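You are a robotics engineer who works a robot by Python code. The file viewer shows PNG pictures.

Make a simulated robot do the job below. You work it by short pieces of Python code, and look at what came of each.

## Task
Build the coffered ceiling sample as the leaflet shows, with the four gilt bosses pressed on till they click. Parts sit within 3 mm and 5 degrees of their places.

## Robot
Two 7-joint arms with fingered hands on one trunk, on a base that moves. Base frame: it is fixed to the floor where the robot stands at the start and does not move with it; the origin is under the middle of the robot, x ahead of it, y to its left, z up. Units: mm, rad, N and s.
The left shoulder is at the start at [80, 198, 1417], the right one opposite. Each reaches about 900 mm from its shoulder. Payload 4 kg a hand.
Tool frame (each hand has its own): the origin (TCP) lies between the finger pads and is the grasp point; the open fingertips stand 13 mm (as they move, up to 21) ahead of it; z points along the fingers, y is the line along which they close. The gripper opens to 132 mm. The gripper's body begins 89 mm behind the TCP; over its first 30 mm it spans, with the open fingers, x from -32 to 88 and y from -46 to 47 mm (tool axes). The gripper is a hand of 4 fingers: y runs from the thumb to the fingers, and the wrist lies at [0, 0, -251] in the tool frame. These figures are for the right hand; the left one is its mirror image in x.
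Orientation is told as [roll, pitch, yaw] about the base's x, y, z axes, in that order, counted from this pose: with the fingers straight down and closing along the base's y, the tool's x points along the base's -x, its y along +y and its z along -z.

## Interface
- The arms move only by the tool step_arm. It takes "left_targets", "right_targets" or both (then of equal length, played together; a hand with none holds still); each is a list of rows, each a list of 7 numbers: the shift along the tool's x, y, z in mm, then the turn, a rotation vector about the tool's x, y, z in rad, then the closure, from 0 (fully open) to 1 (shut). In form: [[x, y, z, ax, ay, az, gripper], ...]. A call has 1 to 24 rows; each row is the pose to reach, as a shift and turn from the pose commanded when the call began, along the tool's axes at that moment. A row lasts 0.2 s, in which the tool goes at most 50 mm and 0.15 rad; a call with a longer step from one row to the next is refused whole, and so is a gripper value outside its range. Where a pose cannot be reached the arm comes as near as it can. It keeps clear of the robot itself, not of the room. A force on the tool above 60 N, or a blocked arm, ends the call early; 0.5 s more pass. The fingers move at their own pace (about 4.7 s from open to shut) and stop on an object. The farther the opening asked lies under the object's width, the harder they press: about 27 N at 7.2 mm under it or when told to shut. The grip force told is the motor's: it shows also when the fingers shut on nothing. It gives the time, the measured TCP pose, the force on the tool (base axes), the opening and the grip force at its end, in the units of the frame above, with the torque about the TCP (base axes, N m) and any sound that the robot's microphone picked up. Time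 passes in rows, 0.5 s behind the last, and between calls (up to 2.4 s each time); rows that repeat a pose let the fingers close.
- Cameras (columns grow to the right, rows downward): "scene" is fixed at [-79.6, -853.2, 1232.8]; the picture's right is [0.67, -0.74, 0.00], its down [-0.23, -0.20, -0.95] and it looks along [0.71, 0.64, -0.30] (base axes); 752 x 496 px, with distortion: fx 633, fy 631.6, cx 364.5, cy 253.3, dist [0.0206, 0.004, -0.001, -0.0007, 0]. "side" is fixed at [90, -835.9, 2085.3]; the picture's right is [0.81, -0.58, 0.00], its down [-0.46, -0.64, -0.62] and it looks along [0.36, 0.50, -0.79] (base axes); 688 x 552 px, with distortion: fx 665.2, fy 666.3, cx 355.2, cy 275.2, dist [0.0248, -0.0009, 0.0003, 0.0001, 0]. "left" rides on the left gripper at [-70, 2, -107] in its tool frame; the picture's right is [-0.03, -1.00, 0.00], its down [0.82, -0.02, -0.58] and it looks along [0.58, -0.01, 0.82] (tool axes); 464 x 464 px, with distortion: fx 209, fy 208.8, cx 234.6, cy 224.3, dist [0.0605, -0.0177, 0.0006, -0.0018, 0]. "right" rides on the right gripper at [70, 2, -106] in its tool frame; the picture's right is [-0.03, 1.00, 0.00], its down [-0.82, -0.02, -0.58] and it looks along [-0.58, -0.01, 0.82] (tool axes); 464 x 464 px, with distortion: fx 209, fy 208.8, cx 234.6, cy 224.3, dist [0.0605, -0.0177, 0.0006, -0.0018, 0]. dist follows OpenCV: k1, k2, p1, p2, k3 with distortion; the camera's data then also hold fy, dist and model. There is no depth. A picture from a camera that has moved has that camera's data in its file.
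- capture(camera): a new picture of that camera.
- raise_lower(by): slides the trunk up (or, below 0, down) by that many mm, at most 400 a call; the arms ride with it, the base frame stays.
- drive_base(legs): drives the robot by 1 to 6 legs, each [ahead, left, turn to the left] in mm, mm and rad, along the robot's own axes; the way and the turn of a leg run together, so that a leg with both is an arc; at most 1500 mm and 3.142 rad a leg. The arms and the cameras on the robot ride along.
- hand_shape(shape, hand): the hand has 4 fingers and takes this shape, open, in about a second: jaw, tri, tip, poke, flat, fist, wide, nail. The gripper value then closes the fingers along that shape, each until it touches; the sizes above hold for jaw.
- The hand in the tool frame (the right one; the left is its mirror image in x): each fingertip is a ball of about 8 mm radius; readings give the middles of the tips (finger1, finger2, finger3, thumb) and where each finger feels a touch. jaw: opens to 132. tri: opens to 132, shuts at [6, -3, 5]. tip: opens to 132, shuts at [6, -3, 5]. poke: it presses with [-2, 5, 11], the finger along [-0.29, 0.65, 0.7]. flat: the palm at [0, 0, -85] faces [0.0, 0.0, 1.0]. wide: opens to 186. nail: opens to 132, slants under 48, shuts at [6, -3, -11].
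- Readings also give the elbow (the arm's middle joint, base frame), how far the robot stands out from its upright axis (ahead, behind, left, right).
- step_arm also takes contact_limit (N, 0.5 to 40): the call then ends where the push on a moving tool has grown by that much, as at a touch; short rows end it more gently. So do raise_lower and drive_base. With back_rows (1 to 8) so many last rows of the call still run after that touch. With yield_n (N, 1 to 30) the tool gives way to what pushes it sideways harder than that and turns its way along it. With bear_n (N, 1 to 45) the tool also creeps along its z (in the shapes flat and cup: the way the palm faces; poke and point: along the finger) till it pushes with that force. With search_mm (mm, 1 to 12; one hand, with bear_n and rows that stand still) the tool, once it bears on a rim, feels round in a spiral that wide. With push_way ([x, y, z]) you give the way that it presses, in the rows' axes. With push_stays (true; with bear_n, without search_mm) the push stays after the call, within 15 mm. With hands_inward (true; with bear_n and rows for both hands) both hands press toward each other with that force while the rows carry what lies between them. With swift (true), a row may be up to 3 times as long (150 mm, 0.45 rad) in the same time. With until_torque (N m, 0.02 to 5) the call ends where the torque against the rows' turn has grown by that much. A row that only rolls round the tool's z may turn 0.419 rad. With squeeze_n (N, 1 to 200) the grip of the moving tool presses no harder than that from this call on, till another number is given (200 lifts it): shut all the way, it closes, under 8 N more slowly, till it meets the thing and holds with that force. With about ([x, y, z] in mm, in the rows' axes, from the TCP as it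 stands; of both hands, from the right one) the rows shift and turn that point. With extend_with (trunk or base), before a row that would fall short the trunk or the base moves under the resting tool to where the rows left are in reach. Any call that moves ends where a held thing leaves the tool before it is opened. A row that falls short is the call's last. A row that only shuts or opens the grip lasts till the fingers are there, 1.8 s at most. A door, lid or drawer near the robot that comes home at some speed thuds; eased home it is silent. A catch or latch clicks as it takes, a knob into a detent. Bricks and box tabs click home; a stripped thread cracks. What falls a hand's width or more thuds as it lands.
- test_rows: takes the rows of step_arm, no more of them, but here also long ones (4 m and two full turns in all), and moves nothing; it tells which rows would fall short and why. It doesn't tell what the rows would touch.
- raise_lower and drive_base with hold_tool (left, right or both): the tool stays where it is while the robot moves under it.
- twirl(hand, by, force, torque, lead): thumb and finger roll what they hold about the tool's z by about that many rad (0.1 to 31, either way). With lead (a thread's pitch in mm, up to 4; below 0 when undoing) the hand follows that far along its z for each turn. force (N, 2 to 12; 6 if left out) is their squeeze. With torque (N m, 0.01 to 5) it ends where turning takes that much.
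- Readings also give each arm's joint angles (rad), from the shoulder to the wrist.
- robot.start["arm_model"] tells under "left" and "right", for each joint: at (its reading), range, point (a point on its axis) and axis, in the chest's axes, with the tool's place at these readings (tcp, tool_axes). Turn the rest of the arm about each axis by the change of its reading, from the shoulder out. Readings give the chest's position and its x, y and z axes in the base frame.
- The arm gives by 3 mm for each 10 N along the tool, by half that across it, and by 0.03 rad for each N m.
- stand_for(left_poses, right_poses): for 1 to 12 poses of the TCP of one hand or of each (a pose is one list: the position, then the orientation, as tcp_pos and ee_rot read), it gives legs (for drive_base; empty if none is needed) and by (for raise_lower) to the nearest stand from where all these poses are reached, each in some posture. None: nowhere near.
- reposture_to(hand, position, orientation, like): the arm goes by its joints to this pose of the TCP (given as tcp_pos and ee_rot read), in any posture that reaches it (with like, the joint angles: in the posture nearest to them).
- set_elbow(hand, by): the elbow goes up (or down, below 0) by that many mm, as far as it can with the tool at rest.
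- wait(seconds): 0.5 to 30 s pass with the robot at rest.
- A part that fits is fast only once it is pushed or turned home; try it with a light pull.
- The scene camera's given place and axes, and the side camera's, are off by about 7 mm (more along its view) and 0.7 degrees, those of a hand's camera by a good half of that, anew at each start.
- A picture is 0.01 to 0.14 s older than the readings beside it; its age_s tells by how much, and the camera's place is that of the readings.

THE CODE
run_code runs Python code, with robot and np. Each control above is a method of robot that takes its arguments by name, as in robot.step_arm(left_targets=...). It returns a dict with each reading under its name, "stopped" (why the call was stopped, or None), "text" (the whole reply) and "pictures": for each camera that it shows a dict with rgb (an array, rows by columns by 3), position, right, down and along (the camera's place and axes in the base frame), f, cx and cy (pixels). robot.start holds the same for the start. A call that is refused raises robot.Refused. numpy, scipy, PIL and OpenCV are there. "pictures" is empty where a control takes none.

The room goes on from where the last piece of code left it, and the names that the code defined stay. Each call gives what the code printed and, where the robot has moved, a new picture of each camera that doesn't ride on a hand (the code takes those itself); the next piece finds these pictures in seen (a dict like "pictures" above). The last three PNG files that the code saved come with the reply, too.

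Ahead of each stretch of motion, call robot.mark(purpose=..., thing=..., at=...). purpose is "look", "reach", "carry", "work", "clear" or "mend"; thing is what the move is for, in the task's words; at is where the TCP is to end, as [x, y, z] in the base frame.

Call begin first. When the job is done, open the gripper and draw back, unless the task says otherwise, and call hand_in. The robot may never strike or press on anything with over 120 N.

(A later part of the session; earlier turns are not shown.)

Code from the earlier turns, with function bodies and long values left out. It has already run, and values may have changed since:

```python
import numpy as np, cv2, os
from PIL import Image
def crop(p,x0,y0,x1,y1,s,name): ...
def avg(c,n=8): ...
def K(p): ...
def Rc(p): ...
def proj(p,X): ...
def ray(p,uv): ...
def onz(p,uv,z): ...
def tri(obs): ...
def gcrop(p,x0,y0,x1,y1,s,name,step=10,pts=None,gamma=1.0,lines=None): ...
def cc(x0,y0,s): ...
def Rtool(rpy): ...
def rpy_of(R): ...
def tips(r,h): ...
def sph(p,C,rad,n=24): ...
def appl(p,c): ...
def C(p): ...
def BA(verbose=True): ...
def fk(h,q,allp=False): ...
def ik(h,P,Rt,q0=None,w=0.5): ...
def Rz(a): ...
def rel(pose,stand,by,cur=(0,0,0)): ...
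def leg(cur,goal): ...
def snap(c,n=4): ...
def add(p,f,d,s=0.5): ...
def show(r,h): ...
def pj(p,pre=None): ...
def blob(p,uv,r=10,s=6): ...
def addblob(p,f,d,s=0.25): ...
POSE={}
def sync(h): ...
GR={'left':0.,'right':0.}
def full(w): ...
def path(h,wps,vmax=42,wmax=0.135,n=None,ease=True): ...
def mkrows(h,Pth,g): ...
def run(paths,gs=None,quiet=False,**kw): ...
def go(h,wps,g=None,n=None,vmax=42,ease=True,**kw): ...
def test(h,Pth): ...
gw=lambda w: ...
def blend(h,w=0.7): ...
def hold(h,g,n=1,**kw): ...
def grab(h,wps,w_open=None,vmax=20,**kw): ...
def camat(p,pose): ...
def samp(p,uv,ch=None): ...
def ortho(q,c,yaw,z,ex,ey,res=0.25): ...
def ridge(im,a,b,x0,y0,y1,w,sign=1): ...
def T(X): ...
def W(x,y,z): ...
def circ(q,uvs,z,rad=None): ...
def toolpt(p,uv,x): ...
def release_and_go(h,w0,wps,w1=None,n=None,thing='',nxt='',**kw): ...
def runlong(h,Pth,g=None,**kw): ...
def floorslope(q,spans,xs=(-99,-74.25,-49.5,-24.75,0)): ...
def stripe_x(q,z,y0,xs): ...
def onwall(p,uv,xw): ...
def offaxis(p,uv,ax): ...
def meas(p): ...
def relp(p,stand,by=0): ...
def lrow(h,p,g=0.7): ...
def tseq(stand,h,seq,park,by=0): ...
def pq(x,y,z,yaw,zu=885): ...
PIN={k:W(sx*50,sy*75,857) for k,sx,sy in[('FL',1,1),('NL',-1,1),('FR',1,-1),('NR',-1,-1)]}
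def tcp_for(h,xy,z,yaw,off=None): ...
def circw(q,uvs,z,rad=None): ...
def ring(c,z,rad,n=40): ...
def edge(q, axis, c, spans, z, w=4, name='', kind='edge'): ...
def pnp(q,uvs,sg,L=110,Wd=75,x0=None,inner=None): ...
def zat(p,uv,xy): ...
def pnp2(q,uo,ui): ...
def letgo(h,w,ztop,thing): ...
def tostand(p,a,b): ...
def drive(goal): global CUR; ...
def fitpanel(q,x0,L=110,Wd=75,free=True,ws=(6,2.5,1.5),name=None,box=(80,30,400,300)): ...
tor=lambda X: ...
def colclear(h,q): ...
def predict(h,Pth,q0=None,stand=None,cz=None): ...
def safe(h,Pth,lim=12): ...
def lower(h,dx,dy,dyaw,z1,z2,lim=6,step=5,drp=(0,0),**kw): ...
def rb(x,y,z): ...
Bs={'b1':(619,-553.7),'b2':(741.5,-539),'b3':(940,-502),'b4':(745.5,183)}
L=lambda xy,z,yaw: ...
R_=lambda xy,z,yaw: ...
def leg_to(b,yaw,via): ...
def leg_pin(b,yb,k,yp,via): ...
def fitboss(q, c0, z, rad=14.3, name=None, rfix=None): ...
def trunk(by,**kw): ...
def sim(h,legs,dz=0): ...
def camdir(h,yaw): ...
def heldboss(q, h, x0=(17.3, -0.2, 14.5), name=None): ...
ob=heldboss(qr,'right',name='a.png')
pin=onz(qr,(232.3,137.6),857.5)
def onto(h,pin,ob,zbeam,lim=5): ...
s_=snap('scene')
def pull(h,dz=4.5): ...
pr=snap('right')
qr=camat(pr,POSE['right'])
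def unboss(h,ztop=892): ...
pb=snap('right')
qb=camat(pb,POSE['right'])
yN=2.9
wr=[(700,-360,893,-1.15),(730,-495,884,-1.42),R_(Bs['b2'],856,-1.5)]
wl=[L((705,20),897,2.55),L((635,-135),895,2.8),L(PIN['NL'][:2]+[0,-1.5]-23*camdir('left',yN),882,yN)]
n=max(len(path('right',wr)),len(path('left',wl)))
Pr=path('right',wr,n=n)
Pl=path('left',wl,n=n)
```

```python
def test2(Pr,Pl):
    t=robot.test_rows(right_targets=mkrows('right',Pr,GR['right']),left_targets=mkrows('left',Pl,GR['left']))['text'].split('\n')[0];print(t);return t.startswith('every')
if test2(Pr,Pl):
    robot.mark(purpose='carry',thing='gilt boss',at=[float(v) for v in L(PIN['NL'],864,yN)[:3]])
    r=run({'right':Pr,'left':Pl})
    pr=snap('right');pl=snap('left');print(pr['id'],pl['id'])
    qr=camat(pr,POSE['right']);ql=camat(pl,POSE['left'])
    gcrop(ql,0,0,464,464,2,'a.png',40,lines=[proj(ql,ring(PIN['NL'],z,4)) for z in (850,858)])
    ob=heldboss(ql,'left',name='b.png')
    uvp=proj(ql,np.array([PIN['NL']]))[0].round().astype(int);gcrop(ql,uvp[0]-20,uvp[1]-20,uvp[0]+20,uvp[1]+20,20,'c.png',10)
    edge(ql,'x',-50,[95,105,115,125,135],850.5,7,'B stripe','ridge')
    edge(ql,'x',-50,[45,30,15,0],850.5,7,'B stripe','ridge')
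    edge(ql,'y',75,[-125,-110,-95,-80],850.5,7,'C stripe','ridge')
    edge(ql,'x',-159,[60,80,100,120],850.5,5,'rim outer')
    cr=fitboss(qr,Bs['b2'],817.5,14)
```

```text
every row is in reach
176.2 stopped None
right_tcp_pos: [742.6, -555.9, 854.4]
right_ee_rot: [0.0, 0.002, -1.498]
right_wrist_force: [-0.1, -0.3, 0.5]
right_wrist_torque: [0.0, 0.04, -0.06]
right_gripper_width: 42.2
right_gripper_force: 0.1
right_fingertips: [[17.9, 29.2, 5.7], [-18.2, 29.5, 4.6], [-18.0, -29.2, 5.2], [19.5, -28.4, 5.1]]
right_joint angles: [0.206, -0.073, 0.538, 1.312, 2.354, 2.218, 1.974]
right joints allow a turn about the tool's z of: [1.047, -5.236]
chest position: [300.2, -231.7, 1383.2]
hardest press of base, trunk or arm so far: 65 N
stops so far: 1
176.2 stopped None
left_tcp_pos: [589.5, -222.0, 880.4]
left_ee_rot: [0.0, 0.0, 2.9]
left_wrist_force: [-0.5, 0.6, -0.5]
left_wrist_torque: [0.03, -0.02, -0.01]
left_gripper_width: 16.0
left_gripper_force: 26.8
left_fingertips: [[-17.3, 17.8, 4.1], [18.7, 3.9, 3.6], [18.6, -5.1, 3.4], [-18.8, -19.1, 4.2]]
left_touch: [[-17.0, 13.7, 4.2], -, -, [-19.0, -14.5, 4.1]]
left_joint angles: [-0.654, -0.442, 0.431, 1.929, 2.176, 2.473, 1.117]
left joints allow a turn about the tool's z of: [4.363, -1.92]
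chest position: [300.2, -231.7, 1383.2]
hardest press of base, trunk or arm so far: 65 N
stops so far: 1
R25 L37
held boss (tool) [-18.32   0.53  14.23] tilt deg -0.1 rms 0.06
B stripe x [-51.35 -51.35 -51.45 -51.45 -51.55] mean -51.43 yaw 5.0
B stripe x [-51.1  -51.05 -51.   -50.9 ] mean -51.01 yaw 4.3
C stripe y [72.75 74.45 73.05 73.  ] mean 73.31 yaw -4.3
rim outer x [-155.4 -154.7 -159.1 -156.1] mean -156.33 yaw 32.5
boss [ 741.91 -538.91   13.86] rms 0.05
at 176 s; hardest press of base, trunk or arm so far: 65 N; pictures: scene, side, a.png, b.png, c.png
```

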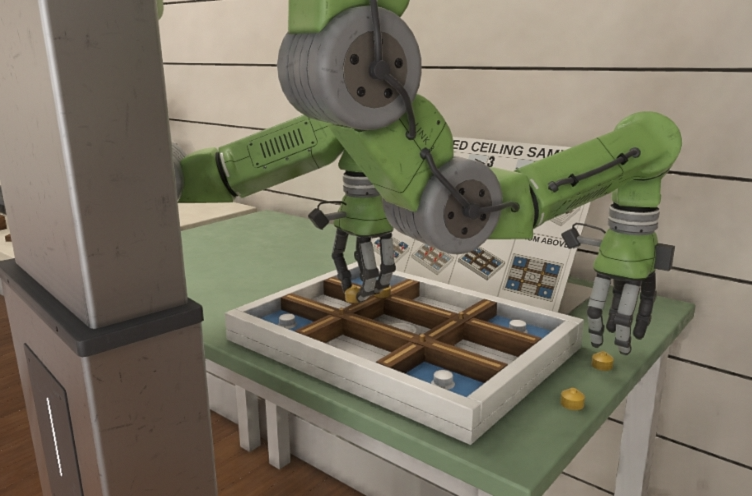

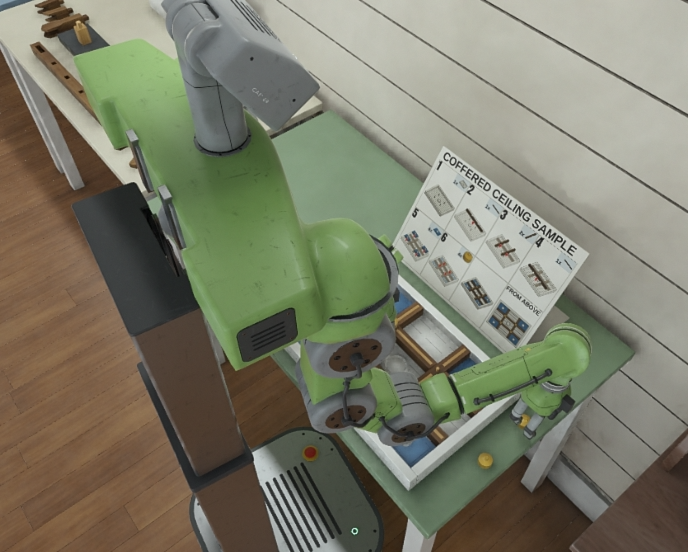

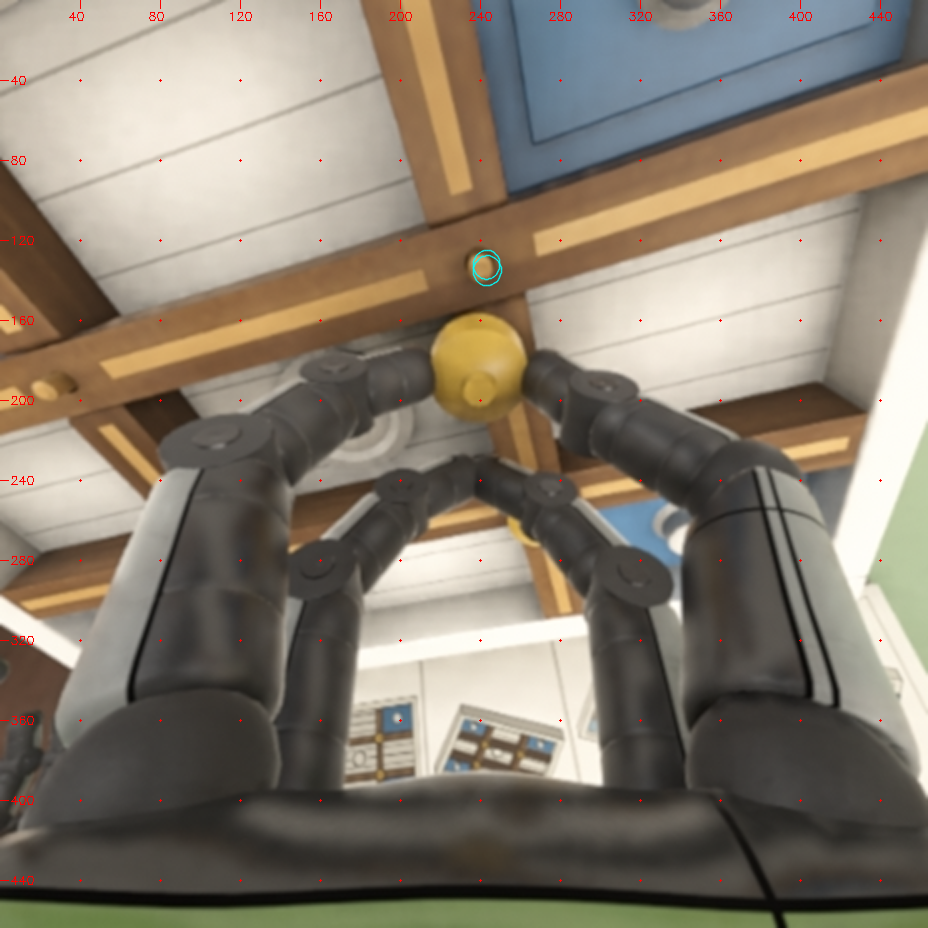

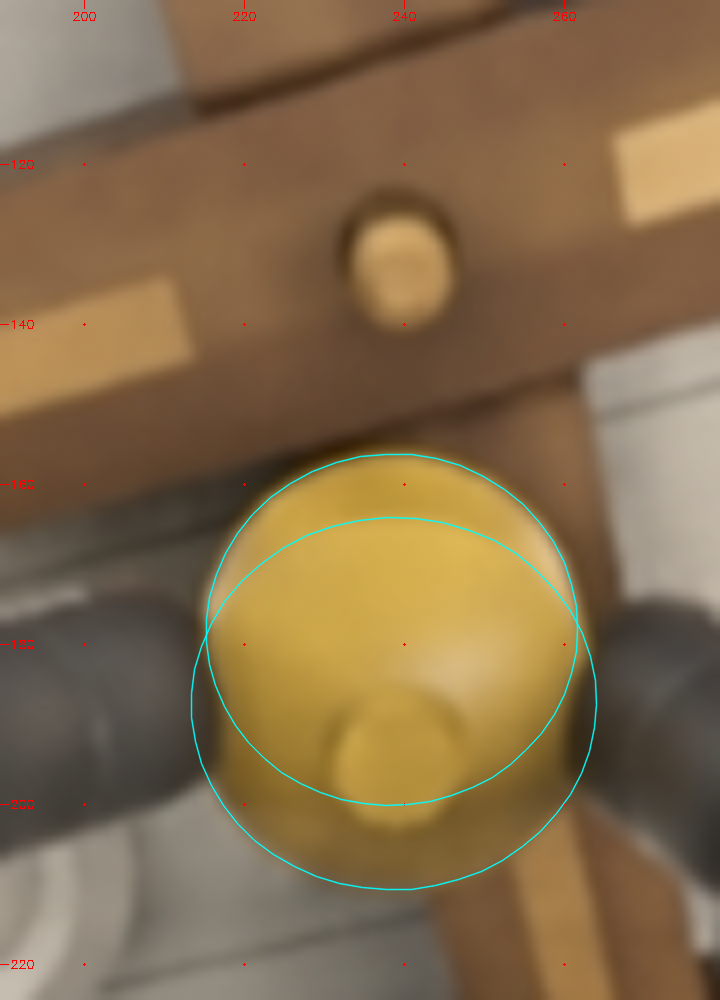

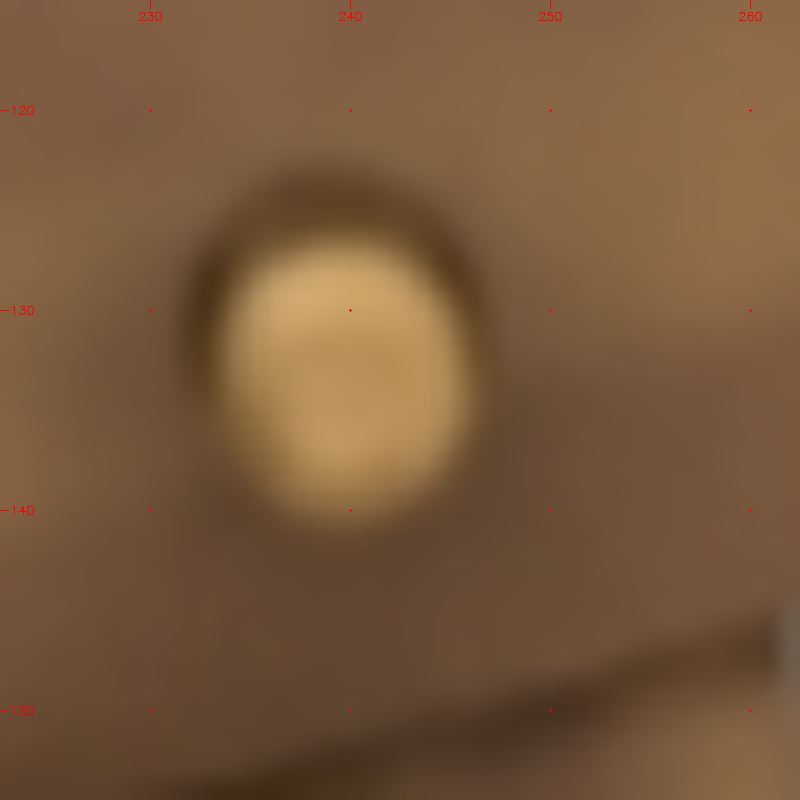

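```python
pin=onz(ql,(239.6,133.4),857.5);print(pin,T(pin))
r=onto('left',pin,ob,850.3,lim=7)
if 'snap' in r['text']:
    r=pull('left',4.5 if not r['stopped'] else 3.5)
pl=snap('left');ql=camat(pl,POSE['left']);ob2=heldboss(ql,'left',name='a.png')
pr=snap('right');qr=camat(pr,POSE['right']);cr=fitboss(qr,Bs['b2'],816.5,14,name='b.png')
```

```text
[ 547.9  -213.16  857.5 ] [-51.32  73.23 857.5 ]
178.7 stopped None
left_tcp_pos: [567.1, -216.9, 863.4]
left_ee_rot: [0.002, -0.002, 2.9]
left_wrist_force: [-2.1, 1.3, 3.0]
left_wrist_torque: [0.03, 0.07, -0.03]
left_gripper_width: 16.0
left_gripper_force: 27.1
left_fingertips: [[-17.3, 17.8, 4.1], [18.7, 3.9, 3.6], [18.6, -5.1, 3.4], [-18.8, -19.1, 4.2]]
left_touch: [[-17.8, 13.7, 4.1], -, -, [-19.3, -13.7, 4.3]]
left_joint angles: [-0.7, -0.471, 0.354, 1.977, 2.257, 2.365, 1.243]
left joints allow a turn about the tool's z of: [4.363, -1.745]
chest position: [299.1, -231.3, 1383.2]
heard: snap
hardest press of base, trunk or arm so far: 65 N
stops so far: 1
seat z 864.5323248807601 now [ 565.82 -217.02  862.53    0.      0.      2.9 ]
['heard: snap']
179.4 stopped None
left_tcp_pos: [567.7, -216.5, 865.8]
left_ee_rot: [0.0, 0.001, 2.9]
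left_wrist_force: [1.8, -0.5, -7.4]
left_wrist_torque: [-0.02, -0.17, 0.0]
left_gripper_width: 15.6
left_gripper_force: 27.2
left_fingertips: [[-17.7, 18.0, 5.3], [18.7, 3.9, 3.6], [18.6, -5.1, 3.4], [-18.8, -19.1, 4.2]]
left_touch: [[-18.9, 13.6, 4.2], -, -, [-19.8, -13.7, 5.1]]
left_joint angles: [-0.705, -0.476, 0.358, 1.984, 2.251, 2.368, 1.244]
left joints allow a turn about the tool's z of: [4.363, -1.745]
chest position: [300.7, -232.1, 1382.2]
hardest press of base, trunk or arm so far: 65 N
stops so far: 1
held boss (tool) [-18.41   0.5   14.77] tilt deg -0.3 rms 0.06
boss [ 741.75 -539.15   13.96] rms 0.05
at 179 s; hardest press of base, trunk or arm so far: 65 N; pictures: scene, side, a.png, b.png
```

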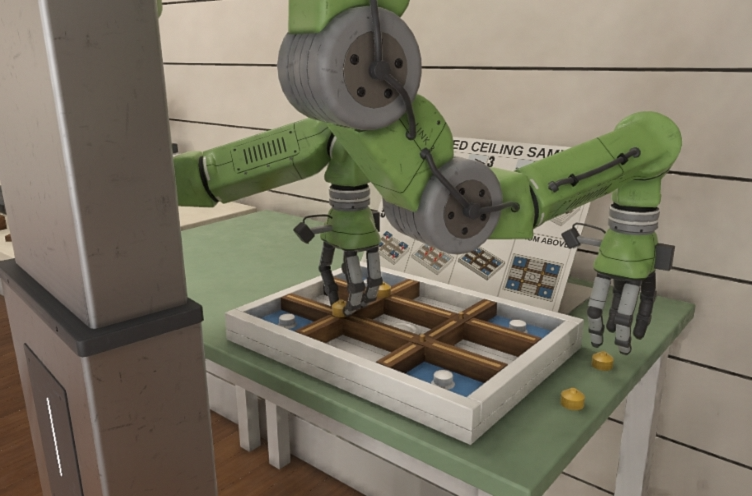

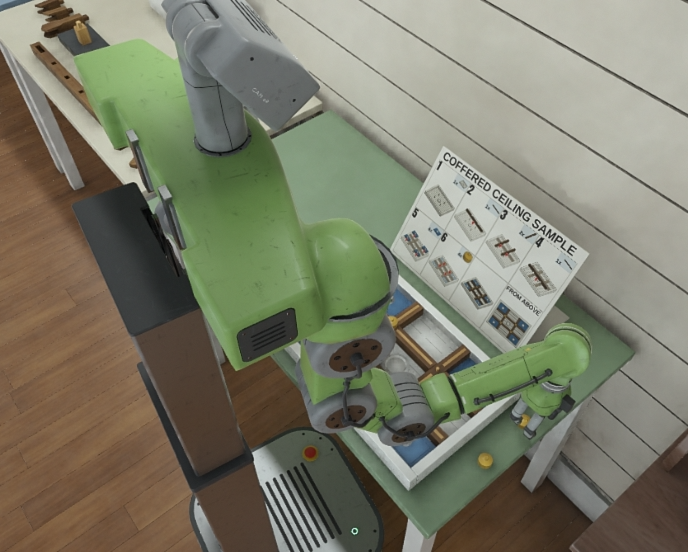

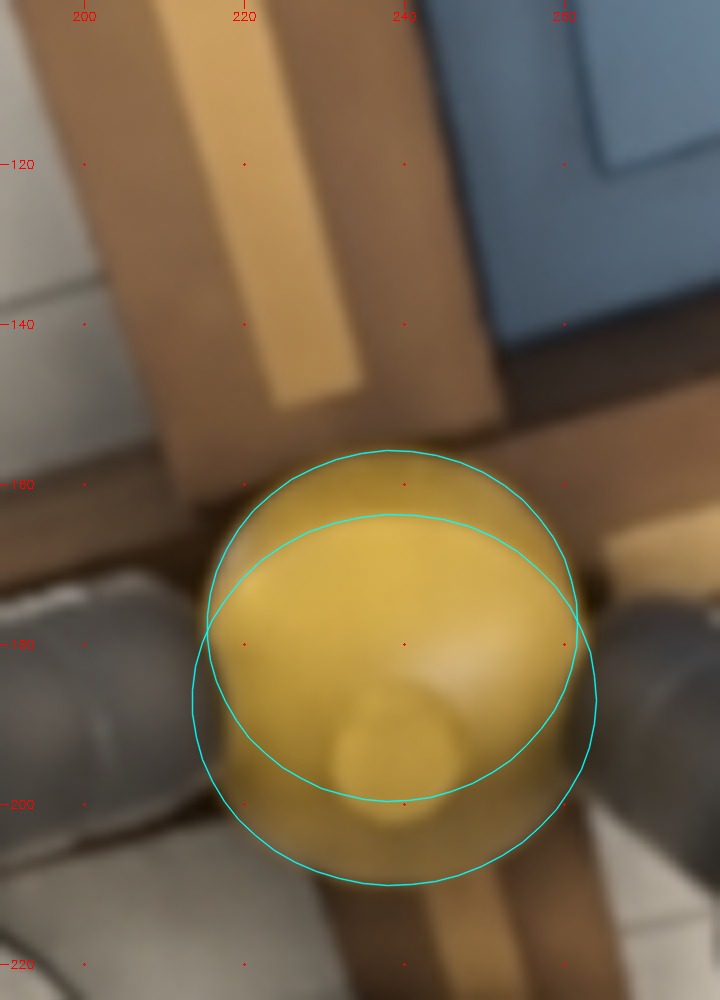

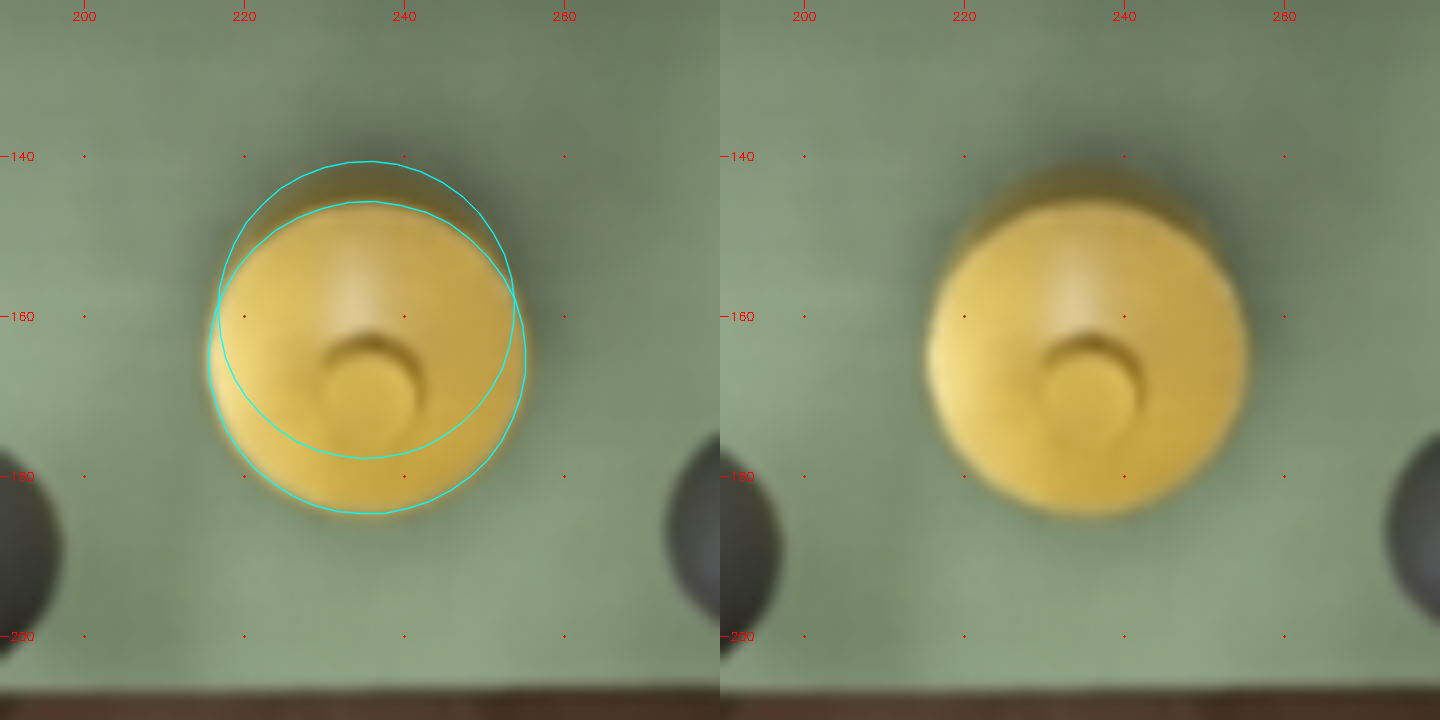

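```python
p0=POSE['left']
for tgt in [(470,-190,950,2.9),(500,-160,960,2.9),(660,-90,980,2.9),(700,-40,980,2.9),(640,-110,990,2.9),(600,-130,980,2.9)]:
    print(tgt);sim('left',[[(p0[0],p0[1],895,2.9),tgt]]);test('left',path('left',[(p0[0],p0[1],895,2.9),tgt]))
```

```text
(470, -190, 950, 2.9)
left [(5, 109, 1.99, 2.76)] [-1.   -0.84  0.62  2.25  1.94  2.76  1.23]
5 every row is in reach
(500, -160, 960, 2.9)
left [(5, 109, 1.99, 2.74)] [-0.74 -0.93  0.72  2.23  1.96  2.74  0.99]
5 every row is in reach
(660, -90, 980, 2.9)
left [(7, 38, 1.63, 2.78)] [-0.07 -0.8   1.21  1.63  1.92  2.78  0.29]
7 every row is in reach
(700, -40, 980, 2.9)
left [(8, 10, 1.47, 2.75)] [ 0.11 -0.68  1.24  1.47  1.95  2.75  0.13]
8 every row is in reach
(640, -110, 990, 2.9)
left [(6, 52, 1.67, 2.8)] [-0.17 -0.89  1.27  1.67  1.9   2.8   0.35]
6 every row is in reach
(600, -130, 980, 2.9)
left [(5, 70, 1.84, 2.79)] [-0.3  -0.94  1.13  1.84  1.91  2.79  0.5 ]
5 every row is in reach
at 179 s; hardest press of base, trunk or arm so far: 65 N; pictures: scene, side
```

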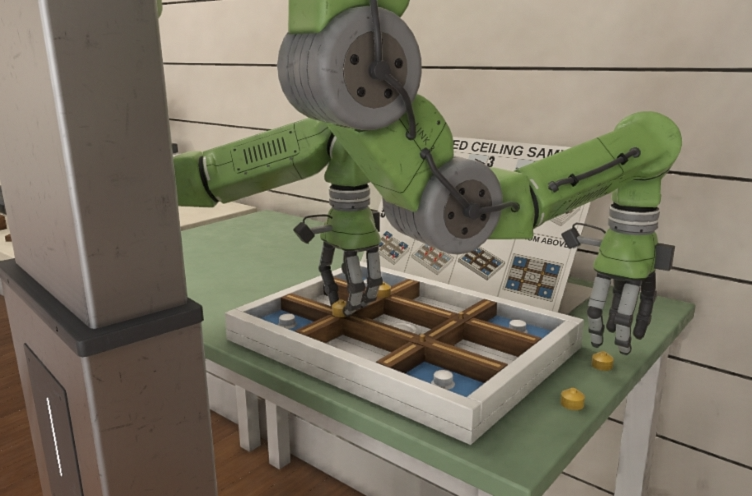

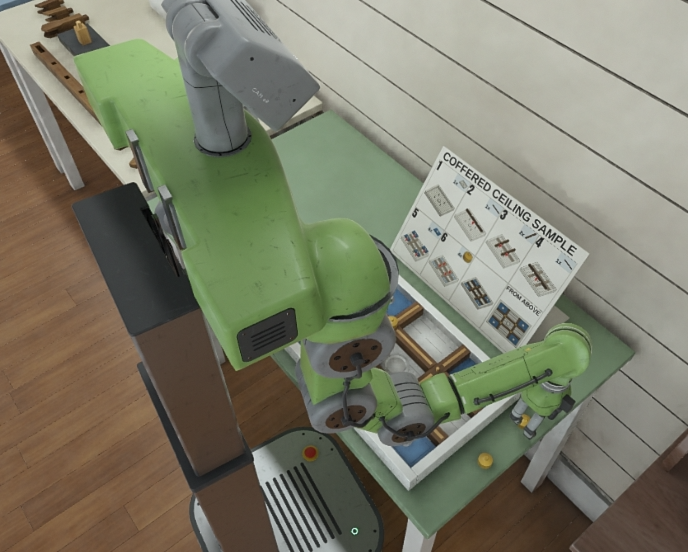

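```python
p0=POSE['left'].copy();tgt=(560,-135,975,2.9)
Pl=np.vstack([p0[None],path('left',[(p0[0],p0[1],897,2.9),tgt],vmax=32)]);print(np.round(Pl,1))
if safe('left',Pl,20):
    robot.mark(purpose='clear',thing='gilt boss',at=list(tgt[:3]))
    r=run({'left':Pl},{'left':[gw(36)]+[gw(60)]*(len(Pl)-1)})
    pr=snap('right');qr=camat(pr,POSE['right']);cr=fitboss(qr,cr,816.5,14)
    g_=R_(cr,818.3,-1.5)
    robot.mark(purpose='reach',thing='gilt boss',at=[float(v) for v in g_[:3]])
    Pr=path('right',[g_],vmax=16);Pr=np.vstack([Pr,Pr[-1:],Pr[-1:]])
    r=run({'right':Pr},{'right':[GR['right']]*(len(Pr)-2)+[1,1]})
    pr=snap('right');qr=camat(pr,POSE['right']);ob=heldboss(qr,'right',name='a.png')
    pl=snap('left');ql=camat(pl,POSE['left']);gcrop(ql,0,0,464,464,2,'b.png',40)
```

```text
[[ 565.8 -217.   867.     0.     0.     2.9]
 [ 565.8 -217.   881.8    0.     0.     2.9]
 [ 565.6 -213.8  910.8    0.     0.     2.9]
 [ 564.3 -195.7  933.8    0.     0.     2.9]
 [ 562.7 -172.6  951.9    0.     0.     2.9]
 [ 560.9 -147.7  967.6    0.     0.     2.9]
 [ 560.  -135.   975.     0.     0.     2.9]]
7 every row is in reach
column clearance 83.0 83.0
183.0 stopped None
left_tcp_pos: [561.7, -135.1, 974.3]
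left_ee_rot: [0.004, 0.001, 2.9]
left_wrist_force: [-0.2, -0.6, 0.1]
left_wrist_torque: [0.02, 0.04, 0.04]
left_gripper_width: 59.8
left_gripper_force: 0.0
left_fingertips: [[-18.2, 38.8, 5.1], [17.3, 38.7, 4.8], [17.8, -38.8, 4.6], [-18.5, -37.8, 5.5]]
left_joint angles: [-0.412, -0.983, 0.983, 2.023, 1.974, 2.724, 0.668]
left joints allow a turn about the tool's z of: [3.84, -2.443]
chest position: [299.9, -231.9, 1386.7]
hardest press of base, trunk or arm so far: 65 N
stops so far: 1
boss [ 741.54 -539.62   13.95] rms 0.05
186.7 stopped None
right_tcp_pos: [743.6, -556.2, 819.4]
right_ee_rot: [0.0, 0.002, -1.498]
right_wrist_force: [0.2, 0.4, -0.3]
right_mean force: [0.12, -0.2, 0.17]
right_wrist_torque: [0.01, -0.03, 0.01]
right_gripper_width: 13.8
right_gripper_force: 15.9
right_fingertips: [[19.1, 20.4, 4.8], [-18.2, 5.0, 4.4], [-17.8, -5.0, 4.1], [18.8, -18.0, 5.3]]
right_touch: [[18.6, 15.1, 5.1], -, -, [17.6, -13.6, 5.8]]
right_joint angles: [0.204, 0.016, 0.34, 1.319, 2.445, 2.063, 2.066]
right joints allow a turn about the tool's z of: [0.873, -5.236]
chest position: [299.9, -231.8, 1386.7]
hardest press of base, trunk or arm so far: 65 N
stops so far: 1
held boss (tool) [16.15  0.97 15.26] tilt deg -0.0 rms 0.05
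at 187 s; hardest press of base, trunk or arm so far: 65 N; pictures: scene, side, a.png, b.png
```

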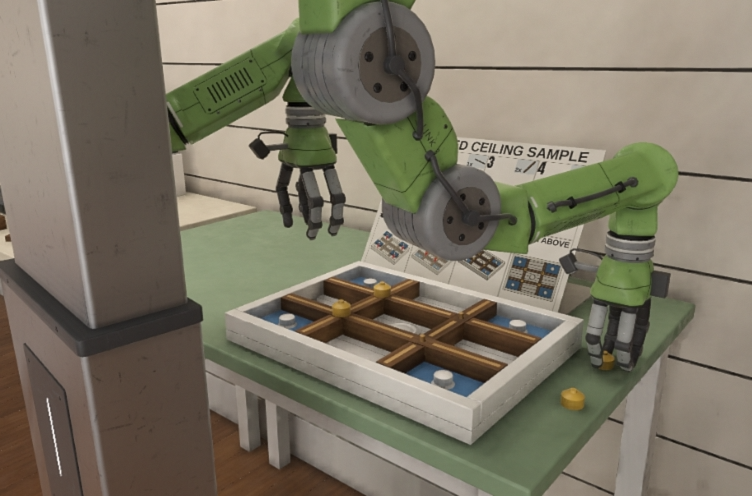

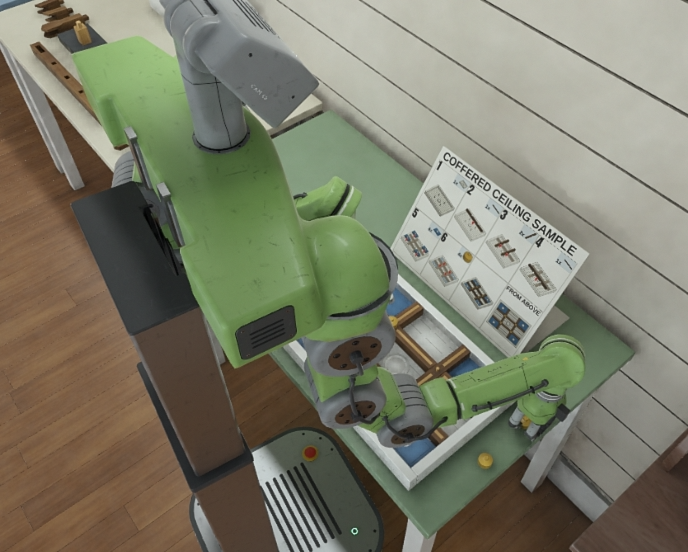

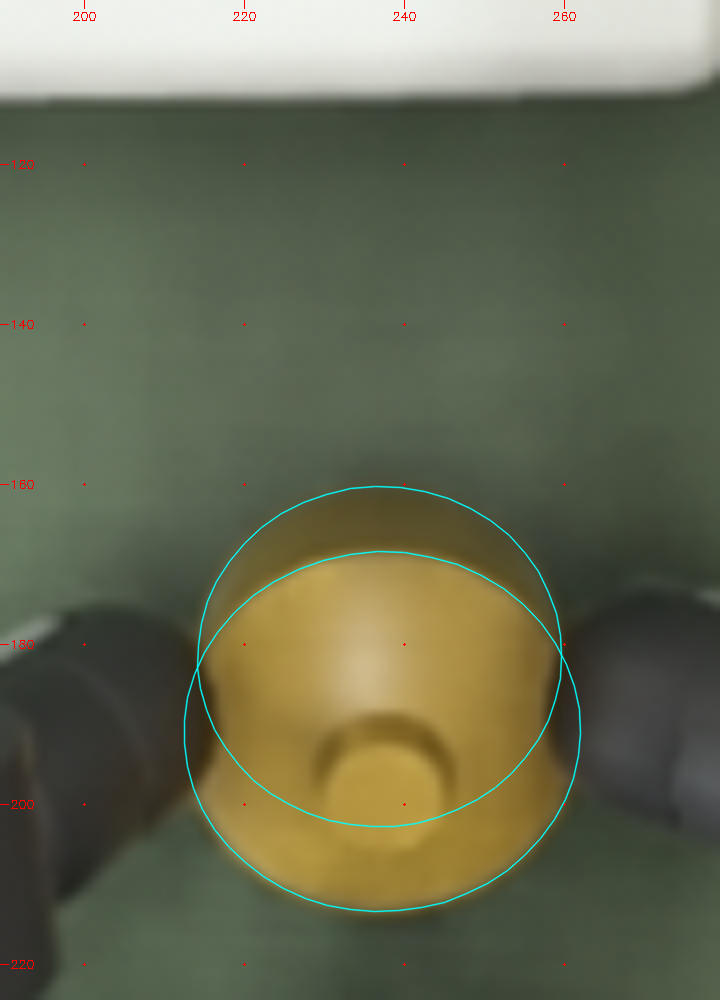

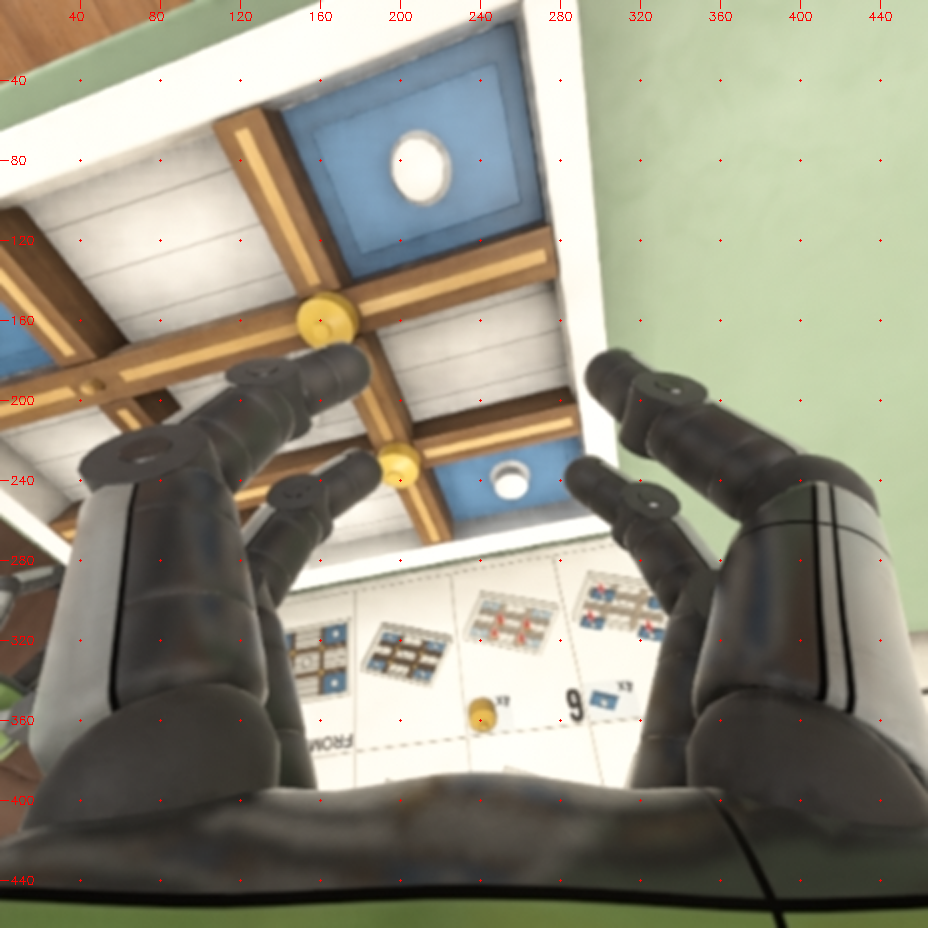

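```python
yF=-1.2;p0=POSE['right'].copy()
robot.mark(purpose='carry',thing='gilt boss',at=[float(v) for v in R_(PIN['FR'],864,yF)[:3]])
Pr=path('right',[(p0[0],p0[1],848,-1.5),(p0[0]-8,p0[1]+20,880,-1.45),(p0[0]-35,p0[1]+80,886,-1.33),R_(PIN['FR'][:2]-23*camdir('right',yF),882,yF)],vmax=32)
print(np.round(Pr,2))
if safe('right',Pr,18):
    r=run({'right':Pr})
    pr=snap('right');print(pr['id']);qr=camat(pr,POSE['right'])
    gcrop(qr,0,0,464,464,2,'a.png',40,lines=[proj(qr,ring(PIN['FR'],z,4)) for z in (849.5,857.5)])
    ob=heldboss(qr,'right',x0=ob[:3],name='b.png')
    uvp=proj(qr,np.array([PIN['FR']]))[0].round().astype(int);gcrop(qr,uvp[0]-20,uvp[1]-20,uvp[0]+20,uvp[1]+20,20,'c.png',10)
    edge(qr,'x',50,[-50,-40,-30,-20],849.5,7,'A stripe','ridge')
    edge(qr,'y',-75,[-25,-15,-5,5,15,25],849.5,7,'C stripe','ridge')
    edge(qr,'x',-50,[-100,-110,-120,-130],849.5,7,'B stripe','ridge')
```

```text
[[ 742.81 -557.58  832.52    0.      0.     -1.5 ]
 [ 741.6  -554.48  860.42    0.      0.     -1.49]
 [ 734.42 -536.65  880.26    0.      0.     -1.45]
 [ 722.93 -510.99  884.36    0.      0.     -1.39]
 [ 711.17 -485.15  885.91    0.      0.     -1.34]
 [ 699.77 -459.1   885.89    0.      0.     -1.3 ]
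 [ 688.6  -432.96  885.13    0.      0.     -1.26]
 [ 677.61 -406.79  883.36    0.      0.     -1.22]
 [ 672.19 -393.71  882.      0.      0.     -1.2 ]]
9 every row is in reach
column clearance 59.0 65.0
189.0 stopped None
right_tcp_pos: [673.0, -391.7, 881.8]
right_ee_rot: [-0.003, -0.005, -1.205]
right_wrist_force: [-0.3, -0.5, 1.0]
right_wrist_torque: [0.03, 0.01, -0.02]
right_gripper_width: 14.0
right_gripper_force: 27.1
right_fingertips: [[19.1, 20.4, 4.8], [-18.2, 5.0, 4.4], [-17.8, -5.0, 4.1], [19.7, -16.4, 3.9]]
right_touch: [[17.6, 14.9, 4.7], -, -, [17.8, -11.7, 3.6]]
right_joint angles: [-0.243, -0.335, 0.546, 1.679, 2.206, 2.428, 1.986]
right joints allow a turn about the tool's z of: [1.047, -5.236]
chest position: [300.6, -231.4, 1387.6]
hardest press of base, trunk or arm so far: 65 N
stops so far: 1
R29
held boss (tool) [16.14  1.49 14.43] tilt deg 0.8 rms 0.05
A stripe x [49.7  49.75 49.65 49.6 ] mean 49.67 yaw 4.0
C stripe y [-78.35 -78.25 -78.25 -78.2  -78.15 -78.1 ] mean -78.22 yaw 4.6
B stripe x [-50.05 -49.95 -49.8  -49.7 ] mean -49.88 yaw 12.0
at 189 s; hardest press of base, trunk or arm so far: 65 N; pictures: scene, side, a.png, b.png, c.png
```

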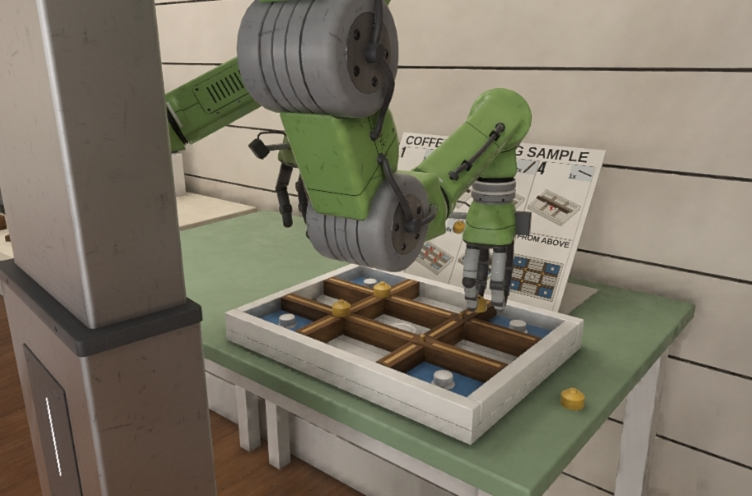

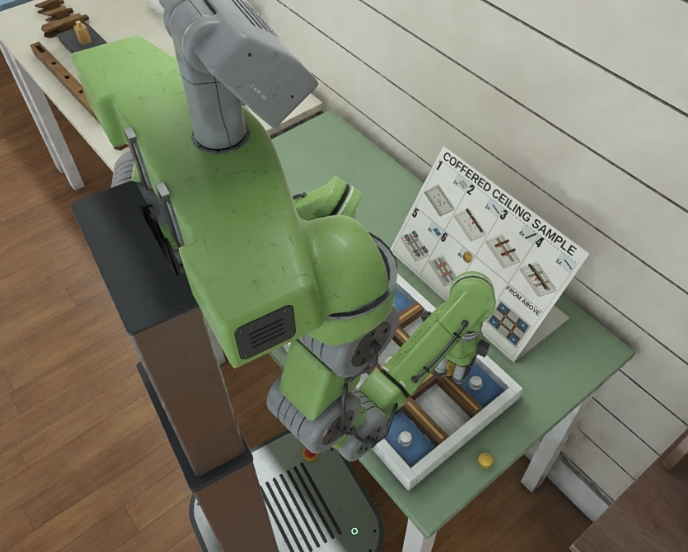

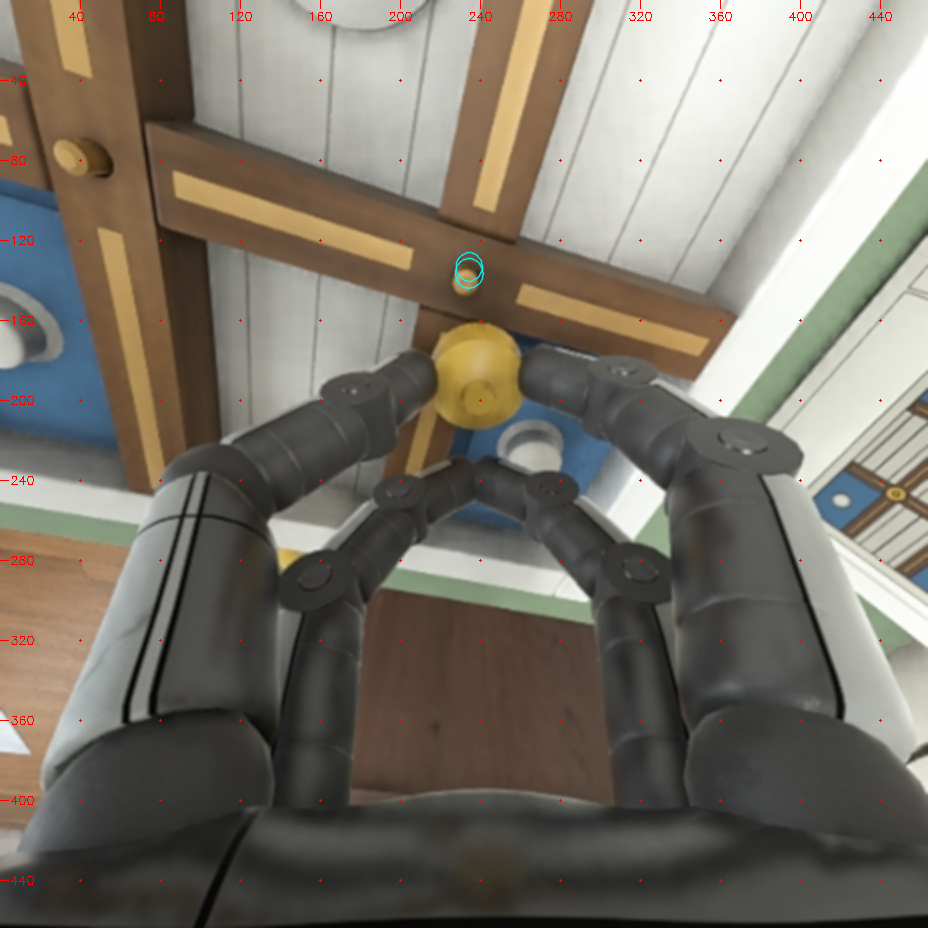

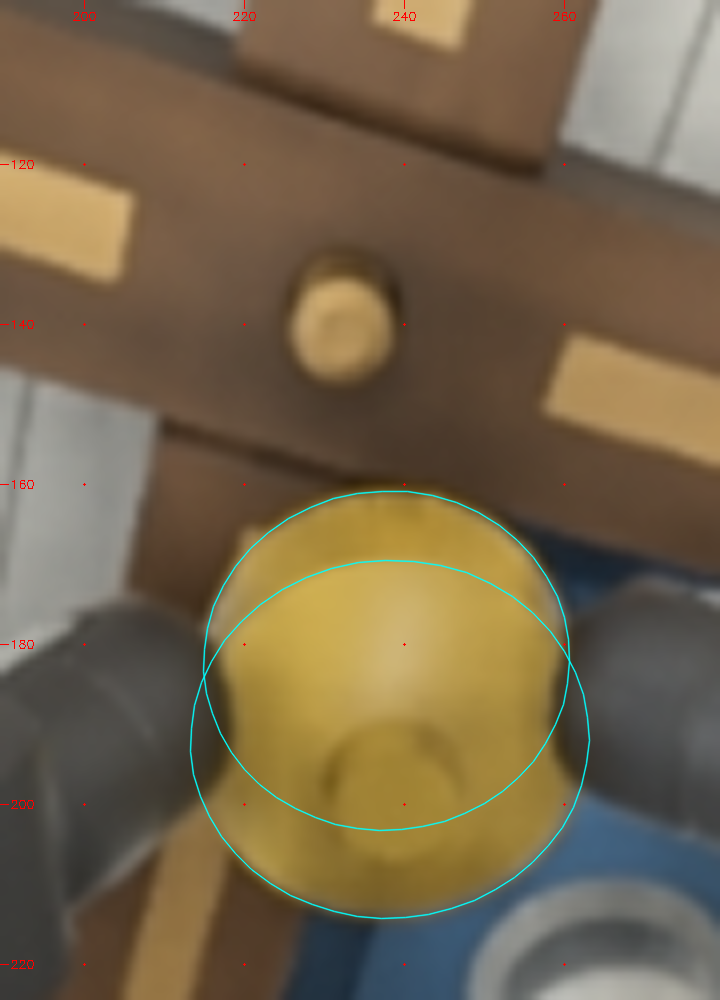

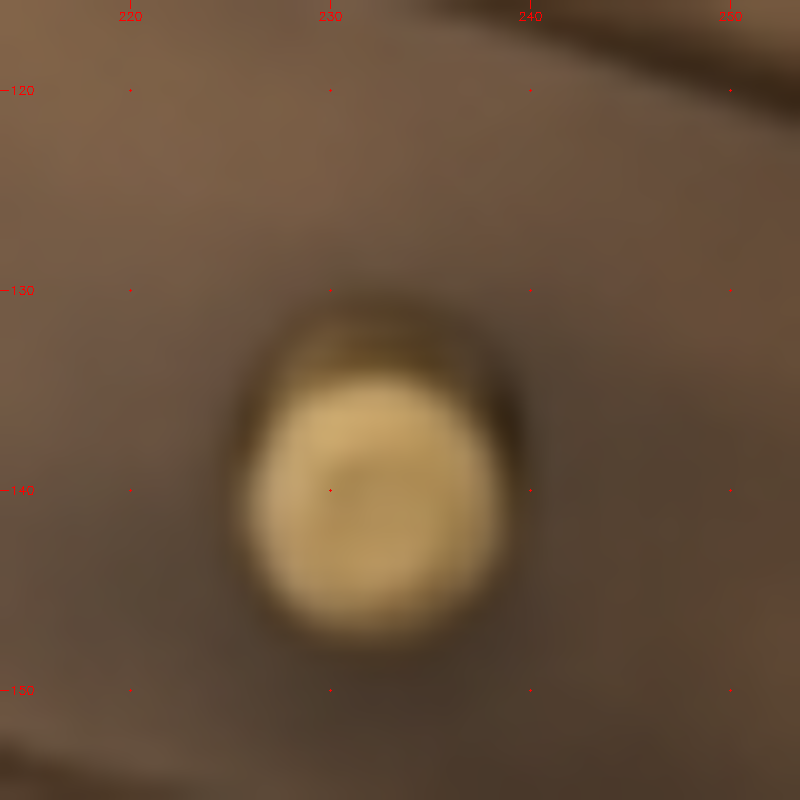

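```python
rr_=robot.capture(camera='right');print({k:v for k,v in rr_.items() if k not in('pictures','text')})
pr=snap('right');qr=camat(pr,POSE['right'])
print(pr['position'],qr['position'])
gcrop(qr,214,116,254,156,20,'c.png',10)
edge(qr,'x',50,[-50,-40,-30,-20],849.5,7,'A stripe','ridge')
edge(qr,'y',-75,[-25,-15,-5,5,15,25],849.5,7,'C stripe','ridge')
edge(qr,'x',-50,[-100,-110,-120,-130],849.5,7,'B stripe','ridge')
ob=heldboss(qr,'right',x0=ob[:3])
s2=snap('scene');dd=np.abs(s2['rgb'].astype(int)-S23['rgb'].astype(int)).clip(0,60)*4
Image.fromarray(cv2.resize(dd[250:460,210:660].astype(np.uint8),None,fx=3,fy=3)).save('a.png')
```

```text
{'stopped': None, 'taken': ''}
[ 649.2 -326.5  987.7] [ 647.39 -328.2   986.85]
A stripe x [49.7  49.75 49.7  49.6 ] mean 49.69 yaw 3.5
C stripe y [-78.35 -78.25 -78.25 -78.2  -78.15 -78.15] mean -78.23 yaw 3.9
B stripe x [-50.05 -49.95 -49.8  -49.7 ] mean -49.88 yaw 12.0
held boss (tool) [16.17  1.49 14.38] tilt deg 0.8 rms 0.05
at 189 s; hardest press of base, trunk or arm so far: 65 N; pictures: c.png, a.png
```

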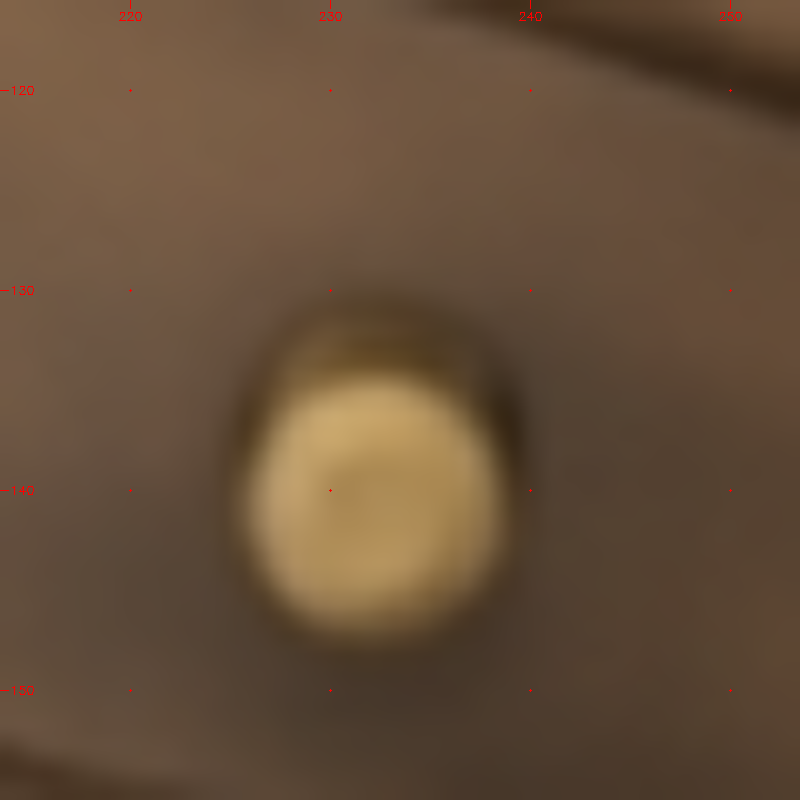

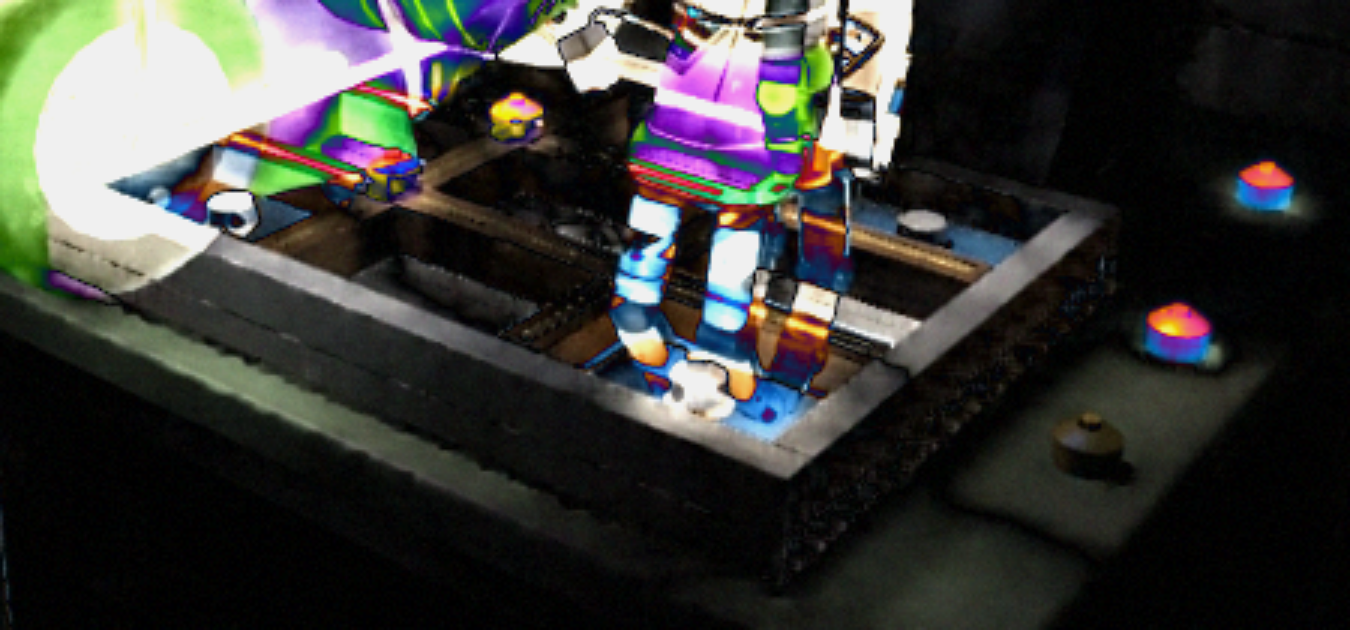

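```python
pin=onz(qr,(232.2,140.9),856.7);print(pin,T(pin))
r=onto('right',pin,ob,849.3,lim=7)
if 'snap' in r['text']:
    r=pull('right',4.2 if not r['stopped'] else 3.2)
pr=snap('right');qr=camat(pr,POSE['right']);ob2=heldboss(qr,'right',x0=ob[:3],name='a.png')
```

```text
[ 657.17 -358.44  856.7 ] [ 49.68 -77.93 856.7 ]
191.7 stopped stopped in row 7 (right hand): the force on the tool changed by as much as was asked; the commanded pose now lies on the row's line, as far along as the tool got
right_tcp_pos: [662.2, -372.4, 865.6]
right_ee_rot: [-0.001, -0.002, -1.205]
right_wrist_force: [-0.6, 2.8, 2.7]
right_wrist_torque: [0.07, -0.06, -0.02]
right_gripper_width: 14.3
right_gripper_force: 27.3
right_fingertips: [[19.1, 20.4, 4.8], [-18.2, 5.0, 4.4], [-17.8, -5.0, 4.1], [19.7, -16.4, 3.9]]
right_touch: [[17.2, 15.0, 5.0], -, -, [18.2, -11.9, 3.1]]
right_joint angles: [-0.305, -0.332, 0.48, 1.702, 2.269, 2.347, 2.107]
right joints allow a turn about the tool's z of: [0.873, -5.236]
chest position: [298.1, -229.9, 1387.7]
heard: snap
hardest press of base, trunk or arm so far: 65 N
stops so far: 1
stopped in row 7 (right hand): the force on the tool changed by as much as was asked; the commanded pose now lies on the row's line, as far along as the tool got
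seat z 863.6837629864137 now [ 661.64 -374.05  865.6     0.      0.     -1.2 ]
['heard: snap']
192.2 stopped None
right_tcp_pos: [662.0, -371.6, 866.2]
right_ee_rot: [-0.003, -0.001, -1.204]
right_wrist_force: [-1.4, 3.7, -3.5]
right_wrist_torque: [-0.05, -0.03, -0.08]
right_gripper_width: 14.0
right_gripper_force: 27.2
right_fingertips: [[19.1, 20.4, 4.8], [-18.2, 5.0, 4.4], [-17.8, -5.0, 4.1], [17.5, -16.6, 4.8]]
right_touch: [[18.3, 15.5, 5.3], -, -, [17.3, -11.5, 4.4]]
right_joint angles: [-0.307, -0.333, 0.485, 1.702, 2.26, 2.358, 2.103]
right joints allow a turn about the tool's z of: [0.873, -5.236]
chest position: [300.3, -231.5, 1385.1]
hardest press of base, trunk or arm so far: 65 N
stops so far: 1
held boss (tool) [16.29  1.53 14.95] tilt deg 0.3 rms 0.05
at 192 s; hardest press of base, trunk or arm so far: 65 N; pictures: scene, side, a.png
```

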